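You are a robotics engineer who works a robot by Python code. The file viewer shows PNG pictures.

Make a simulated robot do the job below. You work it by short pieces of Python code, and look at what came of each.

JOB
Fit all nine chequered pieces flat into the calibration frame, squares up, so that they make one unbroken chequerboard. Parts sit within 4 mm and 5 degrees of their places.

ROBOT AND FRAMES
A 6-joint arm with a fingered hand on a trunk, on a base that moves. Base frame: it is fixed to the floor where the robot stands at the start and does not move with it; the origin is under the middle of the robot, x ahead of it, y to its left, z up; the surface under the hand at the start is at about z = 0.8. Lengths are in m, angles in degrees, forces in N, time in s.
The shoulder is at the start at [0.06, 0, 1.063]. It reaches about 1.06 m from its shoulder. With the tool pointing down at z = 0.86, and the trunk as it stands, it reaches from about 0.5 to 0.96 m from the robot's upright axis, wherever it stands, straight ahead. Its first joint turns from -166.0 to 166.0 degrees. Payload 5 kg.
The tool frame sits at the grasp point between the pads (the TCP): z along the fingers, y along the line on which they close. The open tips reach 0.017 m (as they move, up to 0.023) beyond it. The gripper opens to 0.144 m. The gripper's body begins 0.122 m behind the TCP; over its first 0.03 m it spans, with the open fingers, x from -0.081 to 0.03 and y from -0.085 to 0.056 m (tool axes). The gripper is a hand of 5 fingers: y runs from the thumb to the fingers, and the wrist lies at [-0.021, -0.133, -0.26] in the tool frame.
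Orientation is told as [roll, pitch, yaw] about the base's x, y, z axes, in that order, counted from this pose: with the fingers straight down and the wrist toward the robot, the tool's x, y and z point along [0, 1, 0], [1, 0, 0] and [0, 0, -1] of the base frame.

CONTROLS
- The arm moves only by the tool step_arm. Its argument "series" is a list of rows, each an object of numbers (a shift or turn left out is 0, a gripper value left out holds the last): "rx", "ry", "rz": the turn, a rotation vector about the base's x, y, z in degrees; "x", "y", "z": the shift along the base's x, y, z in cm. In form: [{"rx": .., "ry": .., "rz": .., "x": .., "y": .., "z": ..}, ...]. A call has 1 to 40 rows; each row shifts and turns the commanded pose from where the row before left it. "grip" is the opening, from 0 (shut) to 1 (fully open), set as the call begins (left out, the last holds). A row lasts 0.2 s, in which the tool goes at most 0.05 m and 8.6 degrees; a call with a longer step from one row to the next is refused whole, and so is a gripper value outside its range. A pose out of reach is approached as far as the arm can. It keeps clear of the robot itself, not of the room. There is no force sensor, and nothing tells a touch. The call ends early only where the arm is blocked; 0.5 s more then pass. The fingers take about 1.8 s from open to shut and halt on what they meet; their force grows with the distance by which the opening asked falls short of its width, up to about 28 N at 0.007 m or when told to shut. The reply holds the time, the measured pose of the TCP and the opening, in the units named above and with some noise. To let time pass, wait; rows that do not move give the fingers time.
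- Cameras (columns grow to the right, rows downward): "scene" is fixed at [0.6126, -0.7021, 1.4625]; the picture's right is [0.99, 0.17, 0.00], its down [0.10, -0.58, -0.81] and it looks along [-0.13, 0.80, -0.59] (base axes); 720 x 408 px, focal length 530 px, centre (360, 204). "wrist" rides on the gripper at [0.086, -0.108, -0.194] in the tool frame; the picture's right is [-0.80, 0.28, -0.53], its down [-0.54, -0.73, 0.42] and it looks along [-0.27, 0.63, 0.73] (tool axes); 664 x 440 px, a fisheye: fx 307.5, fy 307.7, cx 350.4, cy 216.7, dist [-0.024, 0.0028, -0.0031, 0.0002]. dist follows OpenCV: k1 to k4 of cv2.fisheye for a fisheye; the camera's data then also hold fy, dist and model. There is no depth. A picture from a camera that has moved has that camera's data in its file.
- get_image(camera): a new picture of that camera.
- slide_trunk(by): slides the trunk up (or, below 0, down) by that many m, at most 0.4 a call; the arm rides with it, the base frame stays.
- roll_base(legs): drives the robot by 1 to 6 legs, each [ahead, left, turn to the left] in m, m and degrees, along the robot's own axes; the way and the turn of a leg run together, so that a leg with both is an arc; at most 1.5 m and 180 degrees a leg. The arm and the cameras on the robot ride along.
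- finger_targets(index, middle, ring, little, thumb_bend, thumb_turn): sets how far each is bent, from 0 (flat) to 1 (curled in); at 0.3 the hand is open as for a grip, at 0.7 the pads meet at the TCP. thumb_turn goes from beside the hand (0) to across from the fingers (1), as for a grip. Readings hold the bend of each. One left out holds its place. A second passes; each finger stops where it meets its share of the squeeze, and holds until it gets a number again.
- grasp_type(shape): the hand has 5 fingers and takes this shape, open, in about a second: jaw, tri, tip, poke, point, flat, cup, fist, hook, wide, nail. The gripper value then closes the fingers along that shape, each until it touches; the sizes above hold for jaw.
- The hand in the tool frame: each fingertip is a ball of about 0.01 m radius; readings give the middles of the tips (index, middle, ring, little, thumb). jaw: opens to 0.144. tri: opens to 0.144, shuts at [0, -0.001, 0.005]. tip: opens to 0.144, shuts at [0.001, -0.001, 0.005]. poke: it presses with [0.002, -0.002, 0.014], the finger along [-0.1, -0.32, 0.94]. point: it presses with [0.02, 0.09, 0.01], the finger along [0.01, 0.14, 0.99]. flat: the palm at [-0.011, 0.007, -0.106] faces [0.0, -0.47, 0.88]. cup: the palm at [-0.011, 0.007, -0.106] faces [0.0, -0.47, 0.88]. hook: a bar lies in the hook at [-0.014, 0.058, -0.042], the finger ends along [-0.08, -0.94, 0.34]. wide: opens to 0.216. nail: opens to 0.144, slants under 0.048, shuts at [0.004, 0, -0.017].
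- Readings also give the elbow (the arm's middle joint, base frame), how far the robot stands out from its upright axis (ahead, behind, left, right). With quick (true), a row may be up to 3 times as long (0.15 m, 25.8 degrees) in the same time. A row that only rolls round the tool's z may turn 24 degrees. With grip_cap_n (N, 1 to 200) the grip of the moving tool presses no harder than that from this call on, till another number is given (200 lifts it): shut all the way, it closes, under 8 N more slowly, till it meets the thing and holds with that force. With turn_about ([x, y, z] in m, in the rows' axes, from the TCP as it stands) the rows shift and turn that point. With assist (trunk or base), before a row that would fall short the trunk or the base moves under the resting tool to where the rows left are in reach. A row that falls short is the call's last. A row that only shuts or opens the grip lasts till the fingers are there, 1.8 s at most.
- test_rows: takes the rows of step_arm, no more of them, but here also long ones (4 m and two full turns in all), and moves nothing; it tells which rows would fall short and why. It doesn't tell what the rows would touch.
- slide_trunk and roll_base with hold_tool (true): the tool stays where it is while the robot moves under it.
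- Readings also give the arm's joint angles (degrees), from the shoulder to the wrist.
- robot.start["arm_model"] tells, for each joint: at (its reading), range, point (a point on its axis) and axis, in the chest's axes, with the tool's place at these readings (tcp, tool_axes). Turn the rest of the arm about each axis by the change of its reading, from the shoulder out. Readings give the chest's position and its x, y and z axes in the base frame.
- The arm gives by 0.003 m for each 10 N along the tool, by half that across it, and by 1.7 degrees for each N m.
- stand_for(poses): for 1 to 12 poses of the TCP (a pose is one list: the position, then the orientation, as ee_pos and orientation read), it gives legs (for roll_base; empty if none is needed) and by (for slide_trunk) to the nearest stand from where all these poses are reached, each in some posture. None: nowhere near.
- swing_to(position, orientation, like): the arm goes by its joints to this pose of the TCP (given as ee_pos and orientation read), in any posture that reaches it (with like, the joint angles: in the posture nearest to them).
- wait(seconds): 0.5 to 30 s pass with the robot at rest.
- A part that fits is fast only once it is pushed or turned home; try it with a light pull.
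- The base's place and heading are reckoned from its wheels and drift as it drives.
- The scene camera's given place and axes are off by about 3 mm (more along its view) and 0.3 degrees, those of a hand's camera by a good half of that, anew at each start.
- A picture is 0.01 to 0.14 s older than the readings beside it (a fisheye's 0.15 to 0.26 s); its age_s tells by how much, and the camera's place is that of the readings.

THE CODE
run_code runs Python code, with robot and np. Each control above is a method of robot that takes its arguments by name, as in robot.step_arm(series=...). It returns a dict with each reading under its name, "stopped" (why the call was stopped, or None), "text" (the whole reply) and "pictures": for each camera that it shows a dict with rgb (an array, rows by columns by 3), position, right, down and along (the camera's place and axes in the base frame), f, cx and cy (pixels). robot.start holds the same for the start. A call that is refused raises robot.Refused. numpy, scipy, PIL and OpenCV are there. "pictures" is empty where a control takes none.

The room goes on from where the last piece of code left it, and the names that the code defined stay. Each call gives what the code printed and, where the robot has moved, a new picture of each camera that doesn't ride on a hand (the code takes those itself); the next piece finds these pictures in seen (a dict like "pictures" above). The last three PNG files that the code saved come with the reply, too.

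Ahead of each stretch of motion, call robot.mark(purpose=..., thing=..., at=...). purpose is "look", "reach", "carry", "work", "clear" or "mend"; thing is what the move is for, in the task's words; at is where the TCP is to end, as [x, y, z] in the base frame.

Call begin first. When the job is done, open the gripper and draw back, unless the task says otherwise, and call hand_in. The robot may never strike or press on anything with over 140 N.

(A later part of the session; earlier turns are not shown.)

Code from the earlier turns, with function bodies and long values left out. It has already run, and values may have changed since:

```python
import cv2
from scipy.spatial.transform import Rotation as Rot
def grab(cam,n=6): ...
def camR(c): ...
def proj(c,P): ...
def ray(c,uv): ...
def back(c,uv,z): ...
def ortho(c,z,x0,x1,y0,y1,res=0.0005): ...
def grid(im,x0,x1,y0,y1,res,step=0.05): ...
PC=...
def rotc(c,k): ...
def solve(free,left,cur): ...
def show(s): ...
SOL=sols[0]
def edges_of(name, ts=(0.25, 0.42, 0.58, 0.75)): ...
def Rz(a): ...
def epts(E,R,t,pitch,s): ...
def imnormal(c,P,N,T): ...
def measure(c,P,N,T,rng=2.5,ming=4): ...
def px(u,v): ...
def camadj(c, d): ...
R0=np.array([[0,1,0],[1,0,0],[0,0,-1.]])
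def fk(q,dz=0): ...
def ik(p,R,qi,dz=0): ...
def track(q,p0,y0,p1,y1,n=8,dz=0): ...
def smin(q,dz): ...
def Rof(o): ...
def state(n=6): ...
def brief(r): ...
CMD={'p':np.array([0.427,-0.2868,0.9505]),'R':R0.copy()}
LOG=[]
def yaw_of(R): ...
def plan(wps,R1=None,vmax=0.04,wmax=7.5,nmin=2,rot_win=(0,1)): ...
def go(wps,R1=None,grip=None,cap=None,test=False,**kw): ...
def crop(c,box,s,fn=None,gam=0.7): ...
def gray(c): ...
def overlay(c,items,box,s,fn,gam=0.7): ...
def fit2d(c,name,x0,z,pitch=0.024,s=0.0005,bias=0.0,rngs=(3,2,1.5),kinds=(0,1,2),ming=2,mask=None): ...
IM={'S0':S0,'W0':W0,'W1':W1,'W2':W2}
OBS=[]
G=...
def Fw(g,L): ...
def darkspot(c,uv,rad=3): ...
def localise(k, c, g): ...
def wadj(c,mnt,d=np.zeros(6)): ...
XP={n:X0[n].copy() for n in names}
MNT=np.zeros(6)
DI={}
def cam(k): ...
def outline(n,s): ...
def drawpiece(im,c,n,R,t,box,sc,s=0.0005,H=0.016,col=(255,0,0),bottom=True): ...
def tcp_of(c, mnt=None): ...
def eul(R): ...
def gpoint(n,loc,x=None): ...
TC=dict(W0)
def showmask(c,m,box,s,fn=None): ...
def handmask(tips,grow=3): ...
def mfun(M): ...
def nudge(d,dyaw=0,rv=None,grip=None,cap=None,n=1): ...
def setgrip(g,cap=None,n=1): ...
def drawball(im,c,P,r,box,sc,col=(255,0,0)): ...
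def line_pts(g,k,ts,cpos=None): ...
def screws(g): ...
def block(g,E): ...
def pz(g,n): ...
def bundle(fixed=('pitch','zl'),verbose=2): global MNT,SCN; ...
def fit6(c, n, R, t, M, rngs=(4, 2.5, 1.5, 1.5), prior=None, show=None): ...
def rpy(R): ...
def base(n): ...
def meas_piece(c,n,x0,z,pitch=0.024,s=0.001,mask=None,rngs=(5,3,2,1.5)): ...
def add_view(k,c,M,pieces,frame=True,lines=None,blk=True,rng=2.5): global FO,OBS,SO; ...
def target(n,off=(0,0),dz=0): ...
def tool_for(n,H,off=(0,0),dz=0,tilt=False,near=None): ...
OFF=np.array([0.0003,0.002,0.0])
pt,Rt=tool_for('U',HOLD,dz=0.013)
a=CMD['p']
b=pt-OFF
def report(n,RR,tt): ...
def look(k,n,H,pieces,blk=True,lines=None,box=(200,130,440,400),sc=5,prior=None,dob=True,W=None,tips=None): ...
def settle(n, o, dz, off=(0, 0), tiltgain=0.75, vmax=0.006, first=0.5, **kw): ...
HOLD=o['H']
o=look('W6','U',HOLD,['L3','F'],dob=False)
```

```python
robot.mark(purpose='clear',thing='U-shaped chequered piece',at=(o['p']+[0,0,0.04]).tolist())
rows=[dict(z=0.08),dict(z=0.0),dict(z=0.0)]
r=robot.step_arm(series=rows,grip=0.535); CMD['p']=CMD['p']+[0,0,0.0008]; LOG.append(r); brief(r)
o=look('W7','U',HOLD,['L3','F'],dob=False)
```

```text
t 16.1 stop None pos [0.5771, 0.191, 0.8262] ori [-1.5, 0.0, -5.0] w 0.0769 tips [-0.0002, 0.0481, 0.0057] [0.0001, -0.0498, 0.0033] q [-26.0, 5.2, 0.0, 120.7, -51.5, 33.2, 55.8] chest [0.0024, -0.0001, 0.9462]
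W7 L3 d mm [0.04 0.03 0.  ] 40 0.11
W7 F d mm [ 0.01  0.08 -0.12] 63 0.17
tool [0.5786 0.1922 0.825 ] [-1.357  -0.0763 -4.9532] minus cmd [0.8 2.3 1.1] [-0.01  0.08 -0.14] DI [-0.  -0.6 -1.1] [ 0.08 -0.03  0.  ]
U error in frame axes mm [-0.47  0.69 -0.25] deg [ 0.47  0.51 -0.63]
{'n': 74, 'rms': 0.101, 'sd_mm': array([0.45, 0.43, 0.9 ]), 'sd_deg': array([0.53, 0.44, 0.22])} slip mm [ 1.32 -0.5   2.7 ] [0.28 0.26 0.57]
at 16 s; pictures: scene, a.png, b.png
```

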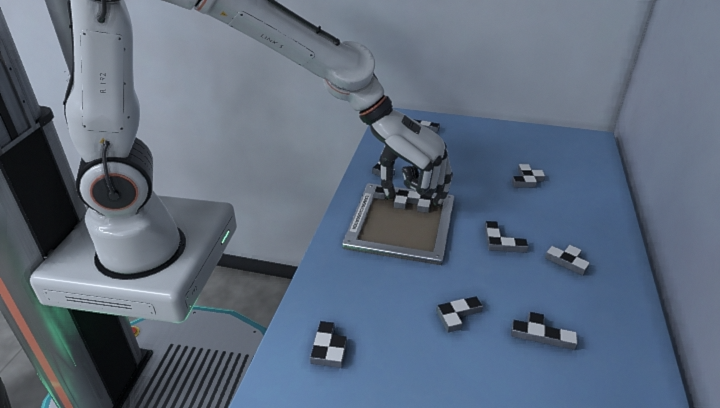

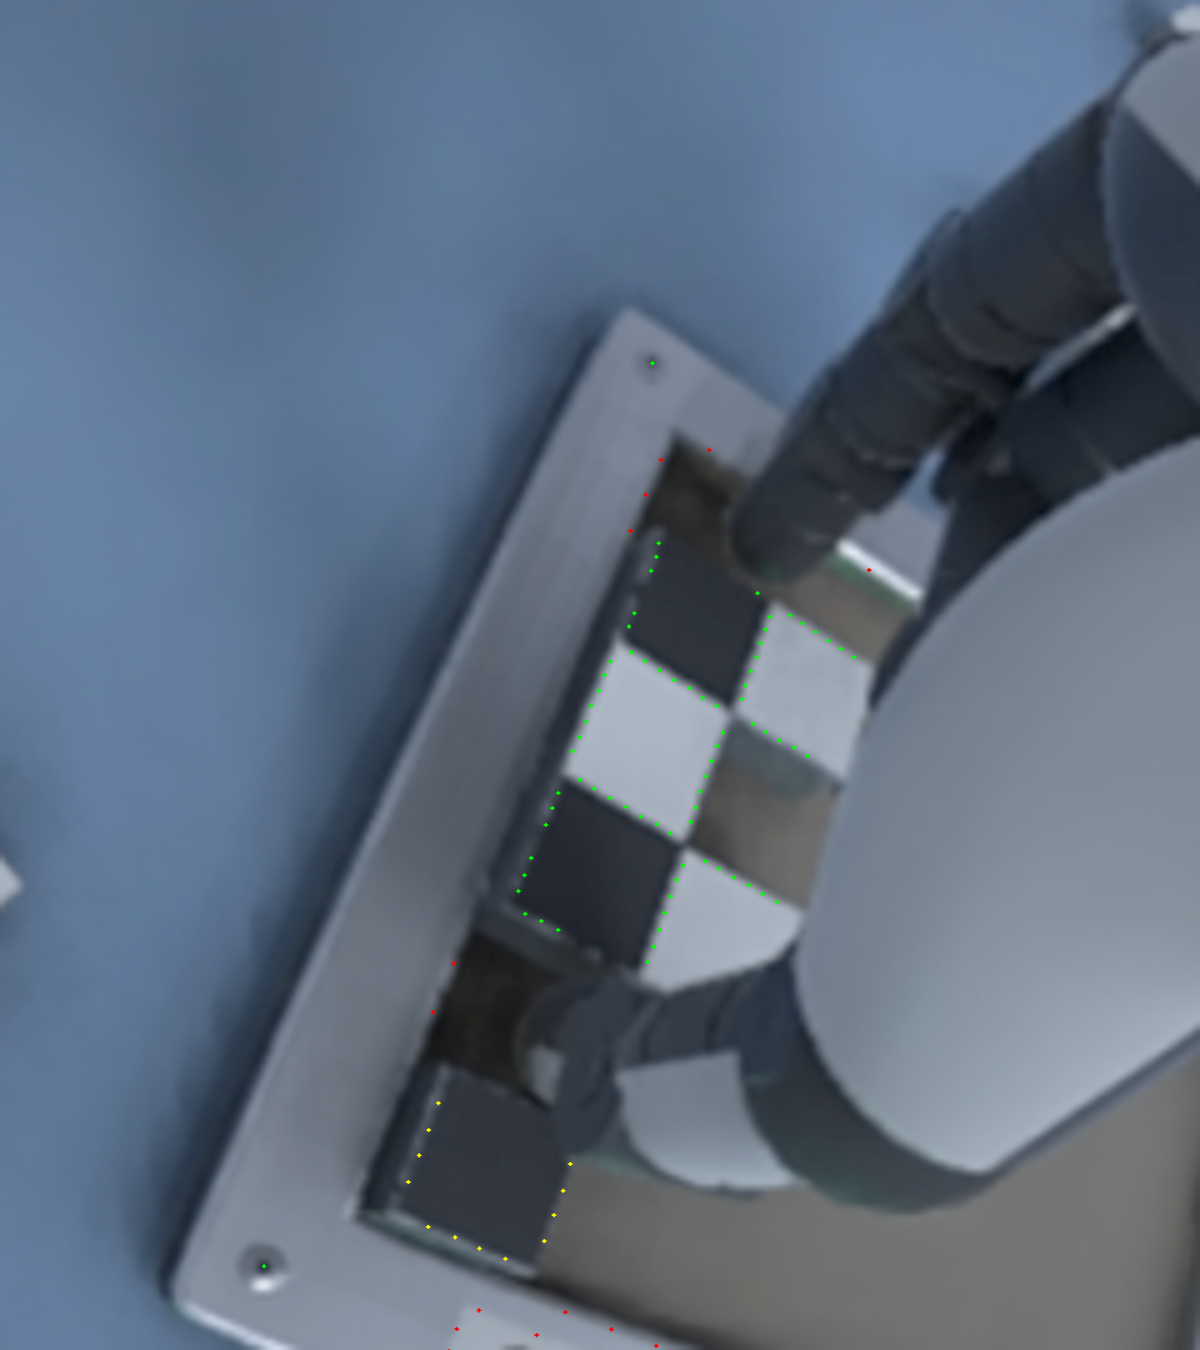

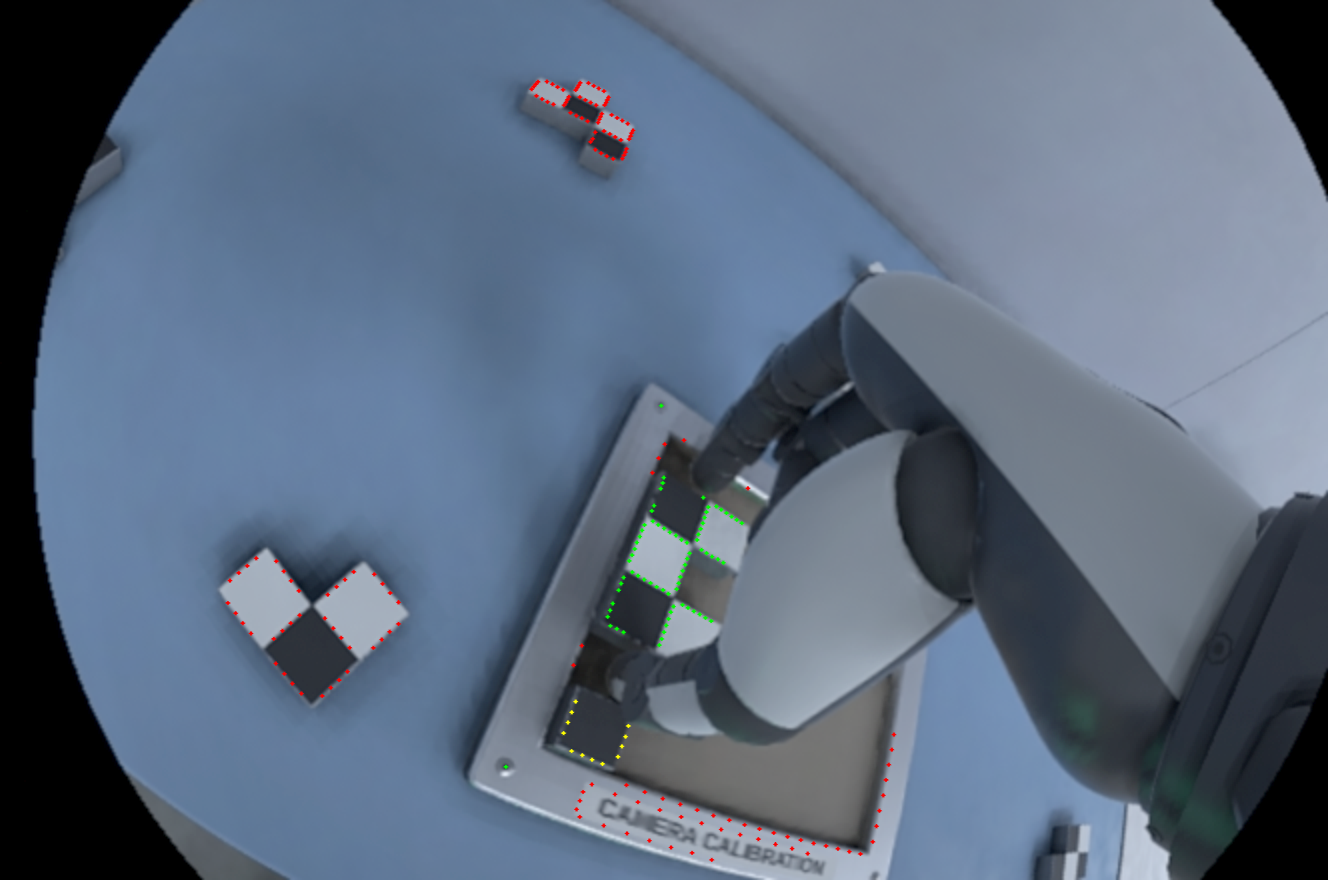

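```python
def placed(n,o):
    XP[n+'*']=np.r_[o['tt'][:2],rpy(o['RR'])[2]]
placed('U',o)
go([CMD['p']+[0,0,0.025]],Rz(yaw_of(CMD['R']))@R0,vmax=0.015,rot_win=(0.5,1))
OFF=np.array([0.001,0.002,0.0005])
def gpose(n,loc,dyaw,dz,mid=-0.0015):
    R=Rz(XP[n][2]+dyaw)@R0; return np.r_[gpoint(n,loc),G['zt']+dz]-R@np.array([0.0002,mid,0]),R
pg,Rg=gpose('F',(1.5,1.1),0,0.0065); print(pg)
robot.mark(purpose='reach',thing='F-shaped chequered piece',at=pg.tolist())
hv=pg-OFF+[0,0,0.024]
go([0.5*(CMD['p']+hv)+[0,0,0.015],hv],Rg,grip=0.44)
o=look('W8',None,None,['F'],blk=False,lines=['iR','iT'])
print(XP['F'],gpose('F',(1.5,1.1),0,0.0065)[0])
```

```text
t 16.9 stop None pos [0.5776, 0.1903, 0.8502] ori [0.2, -0.2, -5.0] w 0.0771 tips [-0.0002, 0.0481, 0.0057] [0.0001, -0.0498, 0.0033] q [-25.2, 2.6, 0.0, 119.9, -46.4, 34.3, 50.0] chest [0.0022, -0.0002, 0.9462]
   cmd [0.5778 0.1898 0.8489] yaw -4.81 meas-cmd mm [-0.2  0.5  1.3] rows 2
[0.8325 0.3395 0.8209]
t 19.4 stop None pos [0.8324, 0.3389, 0.8425] ori [0.0, 0.2, 8.5] w 0.063 tips [0.0001, 0.0428, 0.0069] [0.0003, -0.0432, 0.0042] q [-24.8, 50.3, 0.0, 50.2, -27.4, 51.9, 9.5] chest [0.0018, 0.0008, 0.9458]
   cmd [0.8315 0.3375 0.8444] yaw 8.43 meas-cmd mm [ 0.9  1.4 -1.9] rows 10
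W8 F d mm [0.04 0.01 0.01] 40 0.19
{'zt': (814.59, 1.41), 'sw': (0.9, 0.03), 'sb': (1.19, 0.04), 'bS': (0.07, 0.02), 'bW': (-0.07, 0.01), 'fx': (561.29, 1.26), 'fy': (131.65, 1.28), 'fa': (-4.62, 0.06), 'zr': (810.47, 1.41), 'zb': (819.89, 1.41), 'sx': (84.12, 0.13), 'sy': (94.16, 0.13), 'lL': (-91.47, 0.09), 'lR': (-78.3, 0.09), 'ia': (72.88, 0.09), 'ib': (84.83, 0.1), 'zeta': (1.33, 0.23), 'sd': (0.42, 0.26), 'lh': (65.19, 0.08)}
scene [-1.6022  4.0083 -1.5664] [-0.3776 -0.2283 -0.2118] mount [ 0.9987 -0.3534  0.5808] [-0.0558 -0.3246  0.1691]
W6 [-0.1709 -0.5087  0.0126] [0.0168 0.0188 0.021 ]
W7 [ 0.0578 -0.7597 -1.0083] [ 0.0704 -0.0267 -0.0031]
W8 [ 0.1129  0.682  -0.3582] [0.048  0.0106 0.0122]
worst {('W0', '#'): 0.79, ('W5', 'iR'): 0.75, ('W6', 'iB'): 0.71, ('W6', 'iR'): 1.02, ('W7', 'iB'): 0.79, ('W7', 'iR'): 1.29, ('S0', 'screws'): 1.13, ('W0', 'screws'): 0.97, ('W2', 'screws'): 0.98, ('W3', 'screws'): 1.06, ('W4', 'screws'): 1.05, ('W5', 'screws'): 1.1, ('W6', 'screws'): 1.13, ('W7', 'screws'): 1.01}
tool [0.8327 0.3392 0.8425] [0.0775 0.2704 8.6267] minus cmd [ 1.2  1.7 -1.9] [0.08 0.27 0.2 ] DI [ 0.1  0.7 -0.4] [0.05 0.01 0.01]
[0.8    0.3074 8.4258] [0.8332 0.3388 0.8211]
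at 19 s; pictures: scene, a.png, b.png
```

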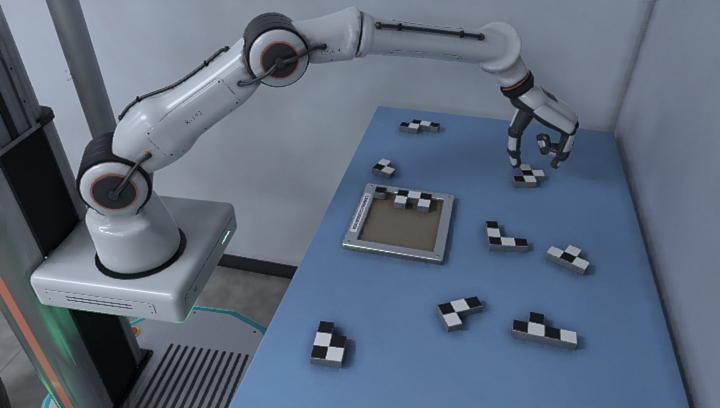

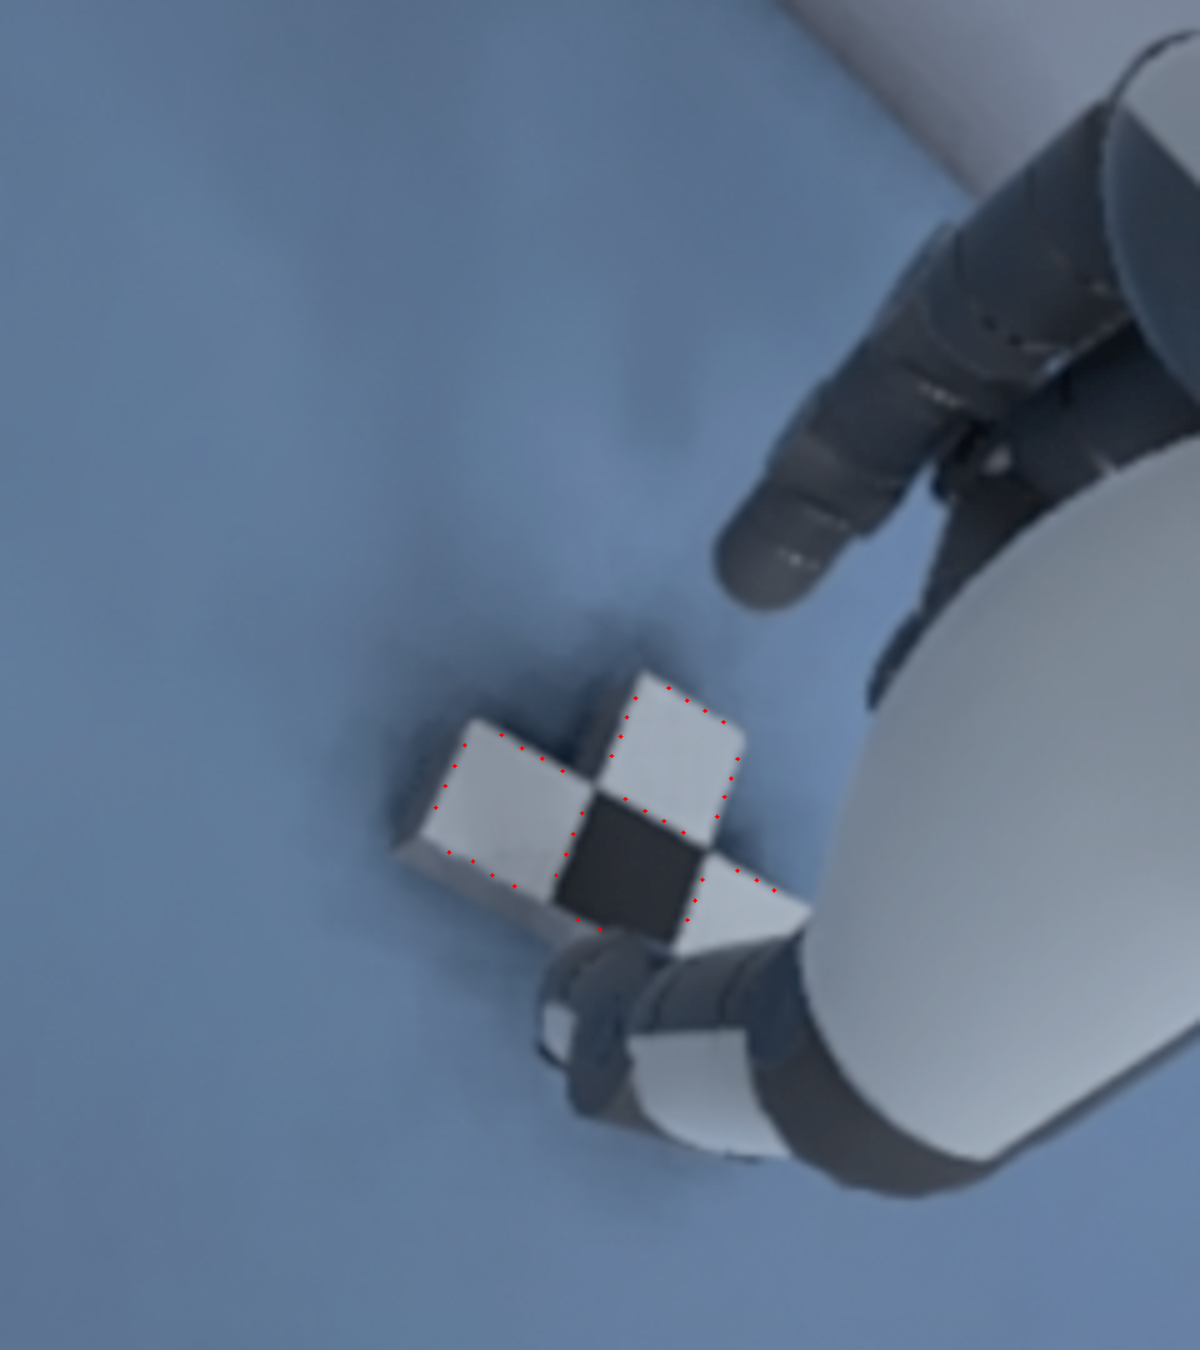

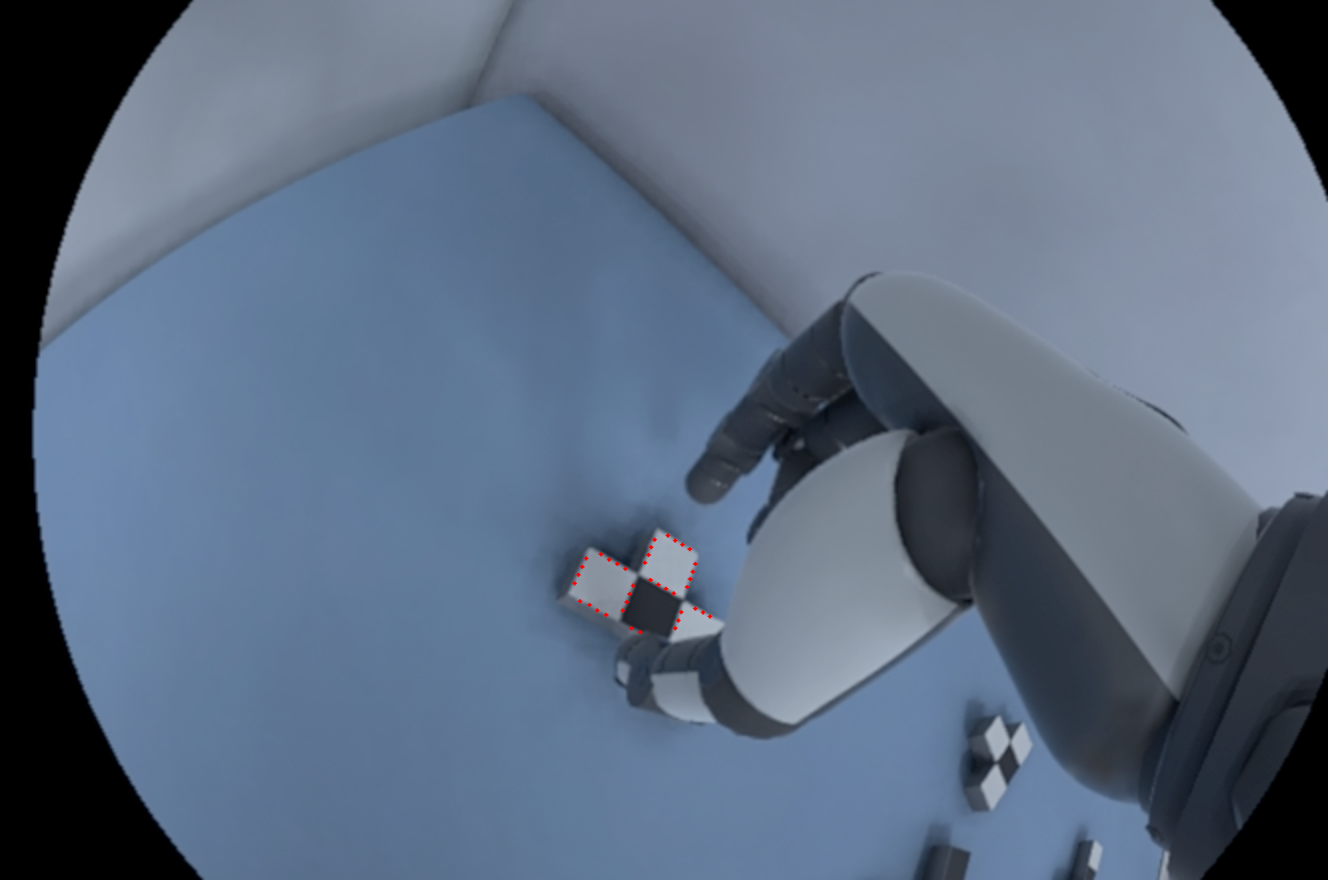

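```python
import inspect
def descend(n,o,loc,dyaw,dz,grip=None,pitch=0,mid=-0.0015):
    pg,Rg=gpose(n,loc,dyaw,dz,mid)
    if pitch: Rg=Rg@Rot.from_rotvec([np.radians(pitch),0,0]).as_matrix()
    d=pg-o['p']; dR=Rg@o['R'].T; print('descend mm',np.round(d*1000,1))
    return go([CMD['p']+np.r_[d[:2],0.3*d[2]],CMD['p']+d],dR@CMD['R'],grip=grip,vmax=0.01,rot_win=(0,0.6))
def held(n,k,pieces=(),box=(250,170,430,400)):
    W=grab('wrist',12); M=handmask(LOG[-1]['fingertips']); c=wadj(W,MNT); p,R=tcp_of(c); its=[]
    x,_,_=fit2d(c,n,XP[n],G['zt'],0.024,0.001,0,(5,3,2),mask=mfun(M))
    RR,tt,info=fit6(c,n,Rz(x[2]),np.r_[x[:2],G['zt']],M,show=its)
    H=(R.T@RR,R.T@(tt-p)); cm=np.r_[np.mean(PC[n][0],0)*0.024,0]
    print('tool',p,eul(R),'piece',rpy(RR),'top over its rest mm %.2f'%(((tt+RR@cm)[2]-G['zt'])*1000),'moved',np.round((x-XP[n])*[1000,1000,1],1),info)
    print('tips in piece mm',[np.round((np.array(LOG[-1]['fingertips'][i])-H[1])@H[0]*1000,1) for i in (0,4)])
    overlay(W,its,box,6,'a.png'); return H,W,M
RR,tt,info=fit6(o['c'],'F',Rz(XP['F'][2]),np.r_[XP['F'][:2],G['zt']],o['M']); print(rpy(RR),tt,info)
descend('F',o,(1.5,1.1),0,0.0065)
setgrip(0,10)
HOLD,Wg,Mg=held('F','Wg')
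```

```text
[0.08 0.06 8.48] [0.7998 0.3075 0.815 ] {'n': 69, 'rms': 0.116, 'sd_mm': array([0.58, 0.31, 1.12]), 'sd_deg': array([0.68, 0.58, 0.23])}
descend mm [  0.5  -0.4 -21.4]
t 20.6 stop None pos [0.8338, 0.3394, 0.8234] ori [-0.1, -0.3, 7.9] w 0.063 tips [0.0001, 0.0428, 0.0069] [0.0003, -0.0432, 0.0042] q [-24.9, 50.6, 0.0, 52.6, -28.1, 48.4, 12.6] chest [0.0019, 0.0008, 0.9458]
   cmd [0.832  0.3371 0.823 ] yaw 8.23 meas-cmd mm [1.8 2.3 0.4] rows 4
t 22.3 stop None pos [0.8337, 0.3393, 0.8233] ori [-0.1, -0.3, 7.9] w 0.0444 tips [-0.0001, 0.0326, 0.0052] [-0.0002, -0.0304, 0.0042] q [-24.9, 50.6, 0.0, 52.7, -28.2, 48.4, 12.6] chest [0.0018, 0.0008, 0.9458]
tool [0.8332 0.3383 0.8235] [-0.1673 -0.3132  8.1743] piece [-0.36  0.42  5.98] top over its rest mm 0.68 moved [ 3.   0.  -2.3] {'n': 53, 'rms': 0.088, 'sd_mm': array([0.75, 0.39, 1.18]), 'sd_deg': array([0.94, 0.72, 0.38])}
tips in piece mm [array([66.3, 28.4,  3.6]), array([ 3.4, 25.9,  3.8])]
at 22 s; pictures: scene, a.png
```

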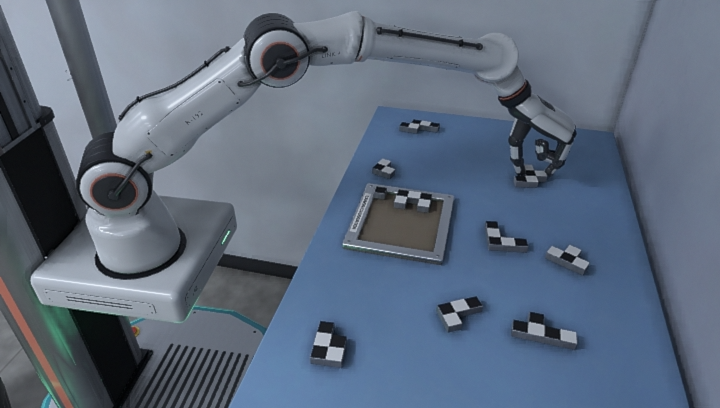

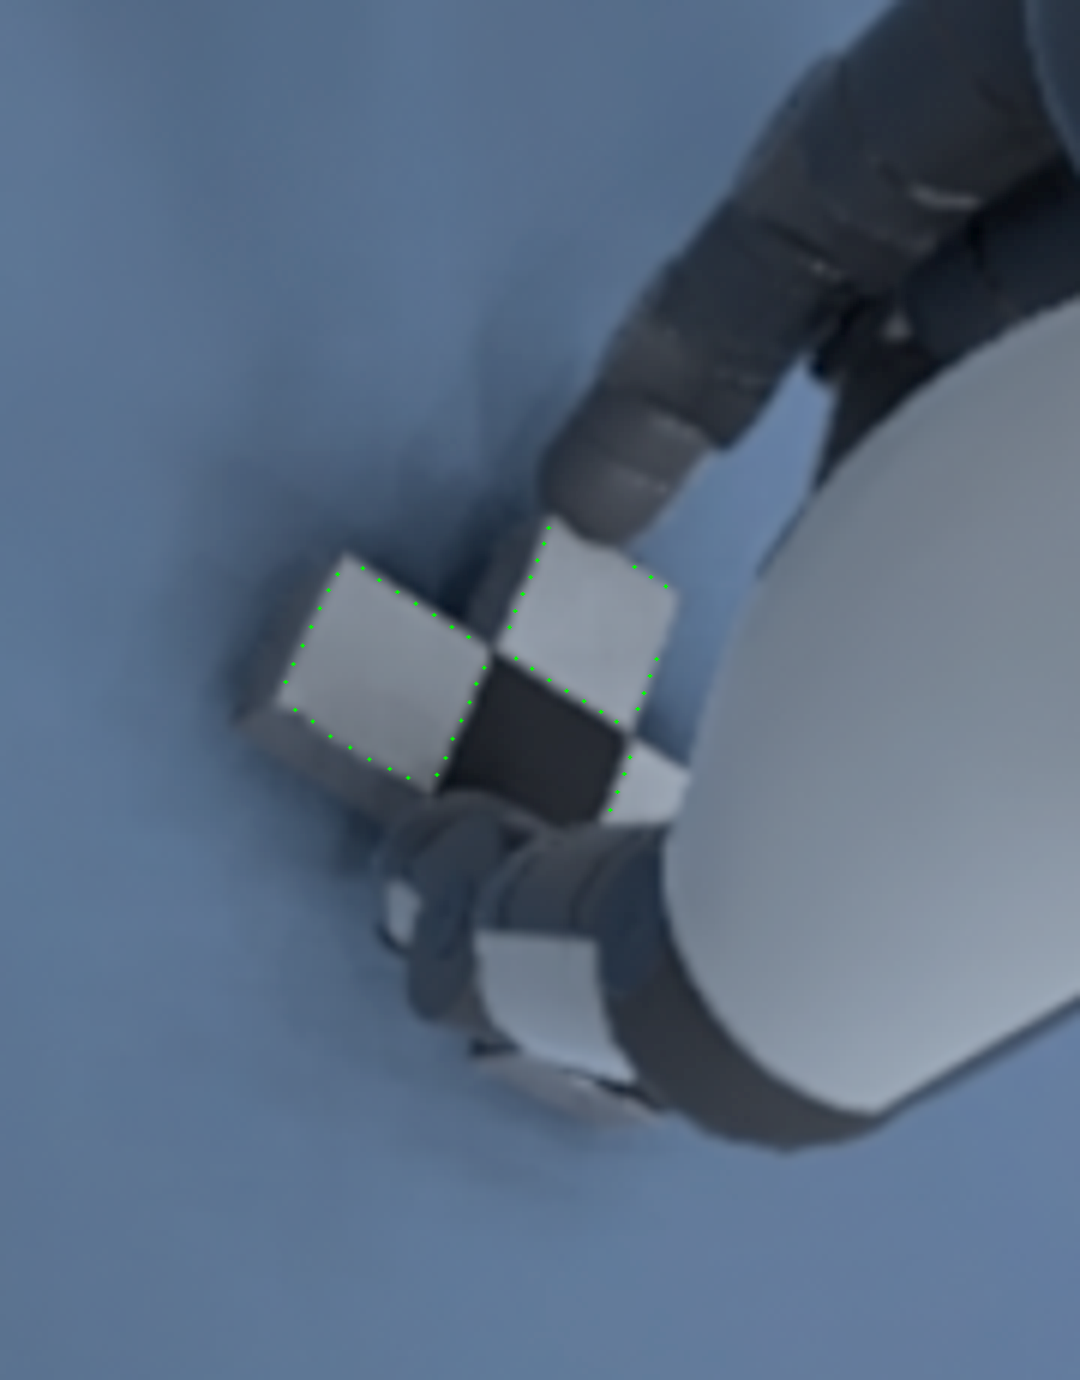

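```python
pt,Rt=tool_for('F',HOLD,dz=0.013); print(pt,eul(Rt))
robot.mark(purpose='carry',thing='F-shaped chequered piece',at=(pt-[0,0,0.013]).tolist())
go([CMD['p']+[0,0,0.014]],vmax=0.008)
def inhand(n,H,box=(250,170,430,400),W=None):
    W=grab('wrist',12) if W is None else W; M=handmask(LOG[-1]['fingertips']); c=wadj(W,MNT); p,R=tcp_of(c); its=[]
    RR,tt,info=fit6(c,n,R@H[0],p+R@H[1],M,show=its); H2=(R.T@RR,R.T@(tt-p)); cm=np.r_[np.mean(PC[n][0],0)*0.024,0]
    print('piece',rpy(RR),'top over its rest mm %.2f'%(((tt+RR@cm)[2]-G['zt'])*1000),info,'slip mm',np.round((H2[1]+H2[0]@cm-H[1]-H[0]@cm)*1000,2),np.round(np.degrees(Rot.from_matrix(H2[0]@H[0].T).as_rotvec()),2))
    overlay(W,its,box,6,'a.png'); return H2
H2=inhand('F',HOLD)
```

```text
[0.5927 0.1149 0.8411] [ 0.      0.     87.5711]
t 23.1 stop None pos [0.8339, 0.3387, 0.8379] ori [-0.1, -0.3, 7.9] w 0.0436 tips [-0.0001, 0.0326, 0.0052] [-0.0002, -0.0304, 0.0042] q [-25.0, 50.2, 0.0, 51.4, -28.3, 50.3, 11.4] chest [0.0018, 0.0008, 0.9458]
   cmd [0.832  0.3371 0.837 ] yaw 8.23 meas-cmd mm [1.9 1.6 0.9] rows 2
piece [0.38 0.23 5.51] top over its rest mm 14.09 {'n': 53, 'rms': 0.101, 'sd_mm': array([0.82, 0.42, 1.3 ]), 'sd_deg': array([0.97, 0.8 , 0.37])} slip mm [-0.2   0.22  0.88] [-0.23  0.67  0.5 ]
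at 23 s; pictures: scene, a.png
```

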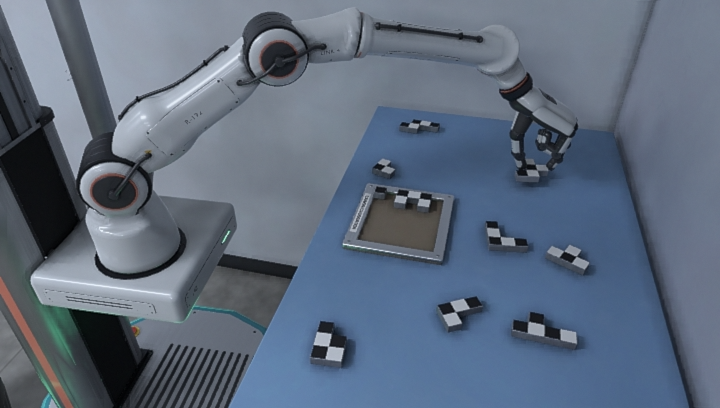

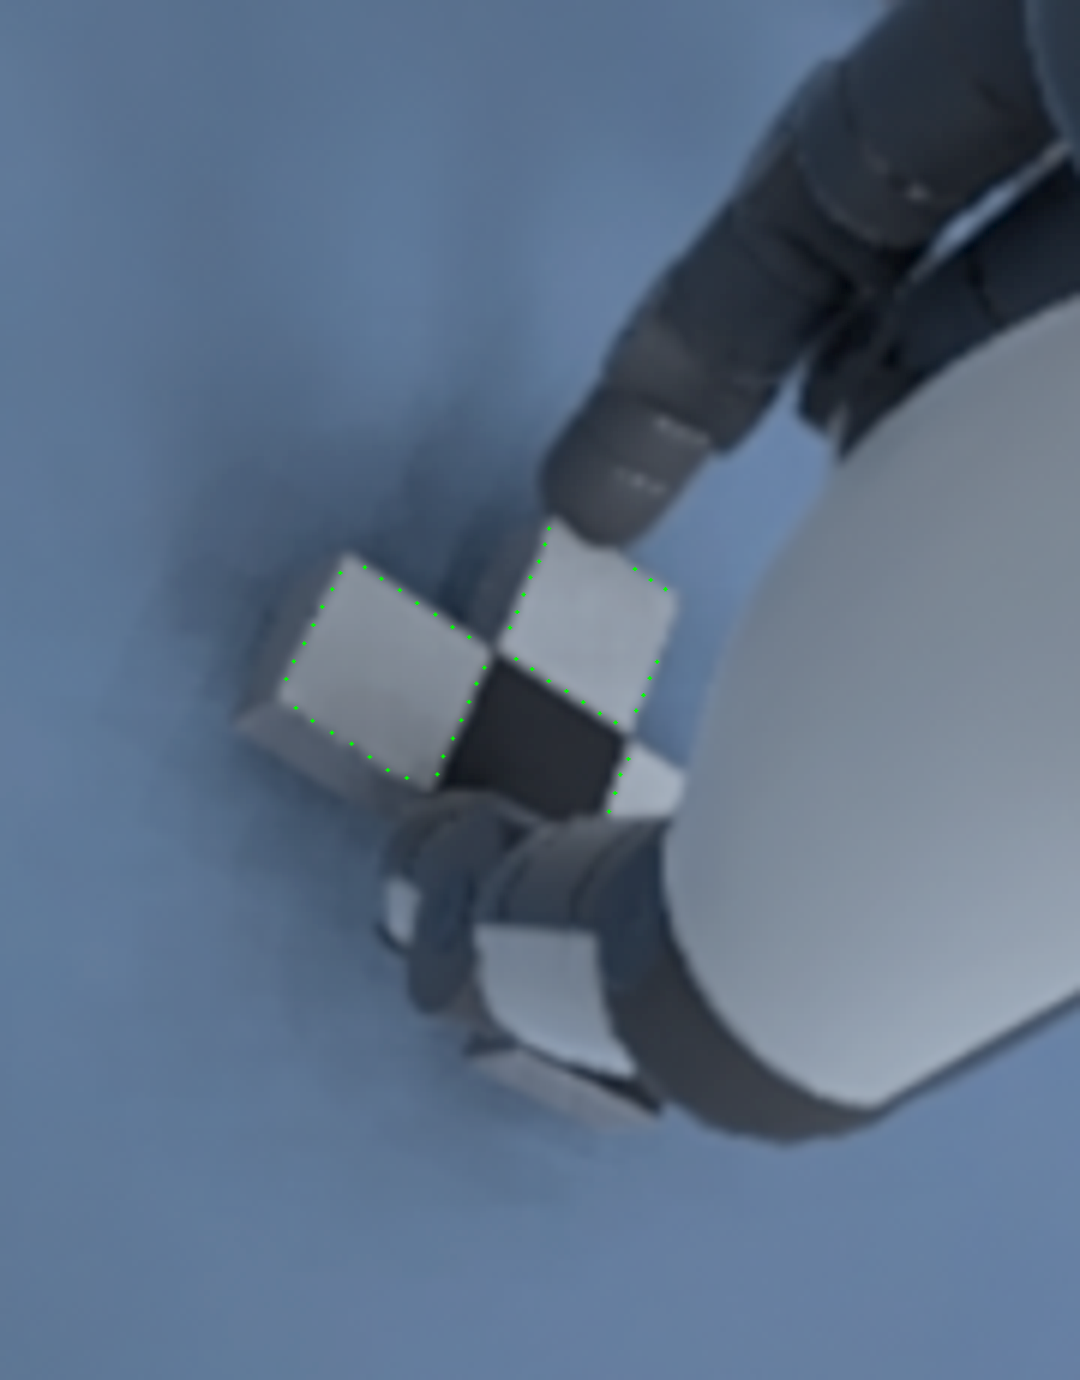

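```python
HOLD=H2
def put_in_bundle(n,k,e,w,M):
    Rp,tp=target(n); cm=np.r_[np.mean(PC[n][0],0)*0.024,0]; F=Rz(G['fa']); RR=Rz(w[2])@Rp; tt=tp+Rp@cm+F@np.r_[e[:2],0]-RR@cm
    XP[n+'*']=np.r_[tt[:2],rpy(RR)[2]]
    x,ob,sd_=meas_piece(cam(k),n+'*',XP[n+'*'],G['zb'],mask=mfun(M),rngs=(2,1.5,1.5)); XP[n+'*']=x; OBS.append((k,)+ob)
def errs():
    for n in XP:
        if n.endswith('*'): report(base(n),Rz(XP[n][2]),np.r_[XP[n][:2],G['zb']])
put_in_bundle('U','W7',np.array([-0.00047,0.00069]),[0,0,-0.63],handmask([[-0.0002, 0.0481, 0.0057],0,0,0,[0.0001, -0.0498, 0.0033]]))
src=None
pt,Rt=tool_for('F',HOLD,dz=0.013); b=pt-OFF; a=CMD['p']
wp=[a+[0,0,0.028],np.r_[b[:2],b[2]+0.024],b]
go(wp,Rt,vmax=0.03,rot_win=(0.04,0.9),test=True)
go(wp,Rt,vmax=0.03,rot_win=(0.04,0.9))
o=look('W9','F',HOLD,['U*','L3','N'])
errs()
```

```text
15 every row is in reach
fingertips at the last pose, as now bent (base frame): [[0.594, 0.146, 0.837], [0.604, 0.11, 0.924], [0.628, 0.106, 0.934], [0.644, 0.105, 0.942], [0.591, 0.083, 0.838]]
t 26.6 stop None pos [0.5918, 0.1137, 0.842] ori [0.1, 0.1, 88.1] w 0.0447 tips [-0.0001, 0.0326, 0.0052] [-0.0016, -0.0297, 0.0032] q [2.1, 21.8, 0.0, 96.0, 17.3, 80.8, -130.8] chest [0.0016, 0.0009, 0.9461]
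   cmd [0.5914 0.1126 0.8415] yaw 88.07 meas-cmd mm [0.4 1.1 0.5] rows 15
W9 U* d mm [-0.11 -0.12 -0.08] 45 0.17
W9 L3 d mm [-0.24  0.23 -0.33] 40 0.11
W9 N d mm [ 0.04 -0.42  0.07] 64 0.13
{'zt': (814.92, 1.44), 'sw': (0.9, 0.02), 'sb': (1.18, 0.04), 'bS': (0.07, 0.02), 'bW': (-0.08, 0.01), 'fx': (561.04, 0.48), 'fy': (130.05, 0.47), 'fa': (-4.63, 0.06), 'zr': (810.71, 1.44), 'zb': (819.88, 1.43), 'sx': (84.17, 0.12), 'sy': (94.12, 0.12), 'lL': (-91.48, 0.08), 'lR': (-78.34, 0.08), 'ia': (72.91, 0.09), 'ib': (84.83, 0.09), 'zeta': (1.37, 0.21), 'sd': (0.4, 0.24), 'lh': (65.16, 0.08)}
scene [-1.7433  2.6773 -0.6912] [-0.4113 -0.2277 -0.2019] mount [2.0825 0.6051 0.7905] [-0.0541 -0.2686  0.1427]
W7 [ 0.1182 -0.6642 -0.712 ] [ 0.0399 -0.015  -0.0066]
W8 [-0.1134  0.6331 -0.3818] [0.0447 0.0259 0.008 ]
W9 [ 0.1721  0.081  -2.038 ] [-0.0072 -0.2819  0.0146]
worst {('W0', '#'): 0.83, ('W5', 'iR'): 0.73, ('W6', 'iB'): 0.84, ('W6', 'iR'): 1.01, ('W7', 'iB'): 1.37, ('W7', 'iR'): 1.33, ('W9', '#'): 0.79, ('S0', 'screws'): 1.17, ('W0', 'screws'): 0.97, ('W2', 'screws'): 1.0, ('W3', 'screws'): 1.09, ('W4', 'screws'): 1.04, ('W5', 'screws'): 1.15, ('W6', 'screws'): 1.16, ('W7', 'screws'): 0.99, ('W9', 'screws'): 0.92}
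tool [0.5938 0.1134 0.8425] [-0.1311  0.0939 88.0612] minus cmd [2.4 0.8 1. ] [-0.13  0.09 -0.01] DI [ 0.2  0.1 -2. ] [-0.01 -0.28  0.01]
F error in frame axes mm [ 3.59  0.48 13.93] deg [-1.47  1.15  1.09]
{'n': 53, 'rms': 0.096, 'sd_mm': array([0.44, 0.53, 1.01]), 'sd_deg': array([0.52, 0.66, 0.26])} slip mm [-2.44  0.22 -0.5 ] [ 0.79  0.86 -1.09]
U error in frame axes mm [-0.41  0.51  0.  ] deg [ 0.    0.   -0.55]
at 27 s; pictures: scene, a.png, b.png
```

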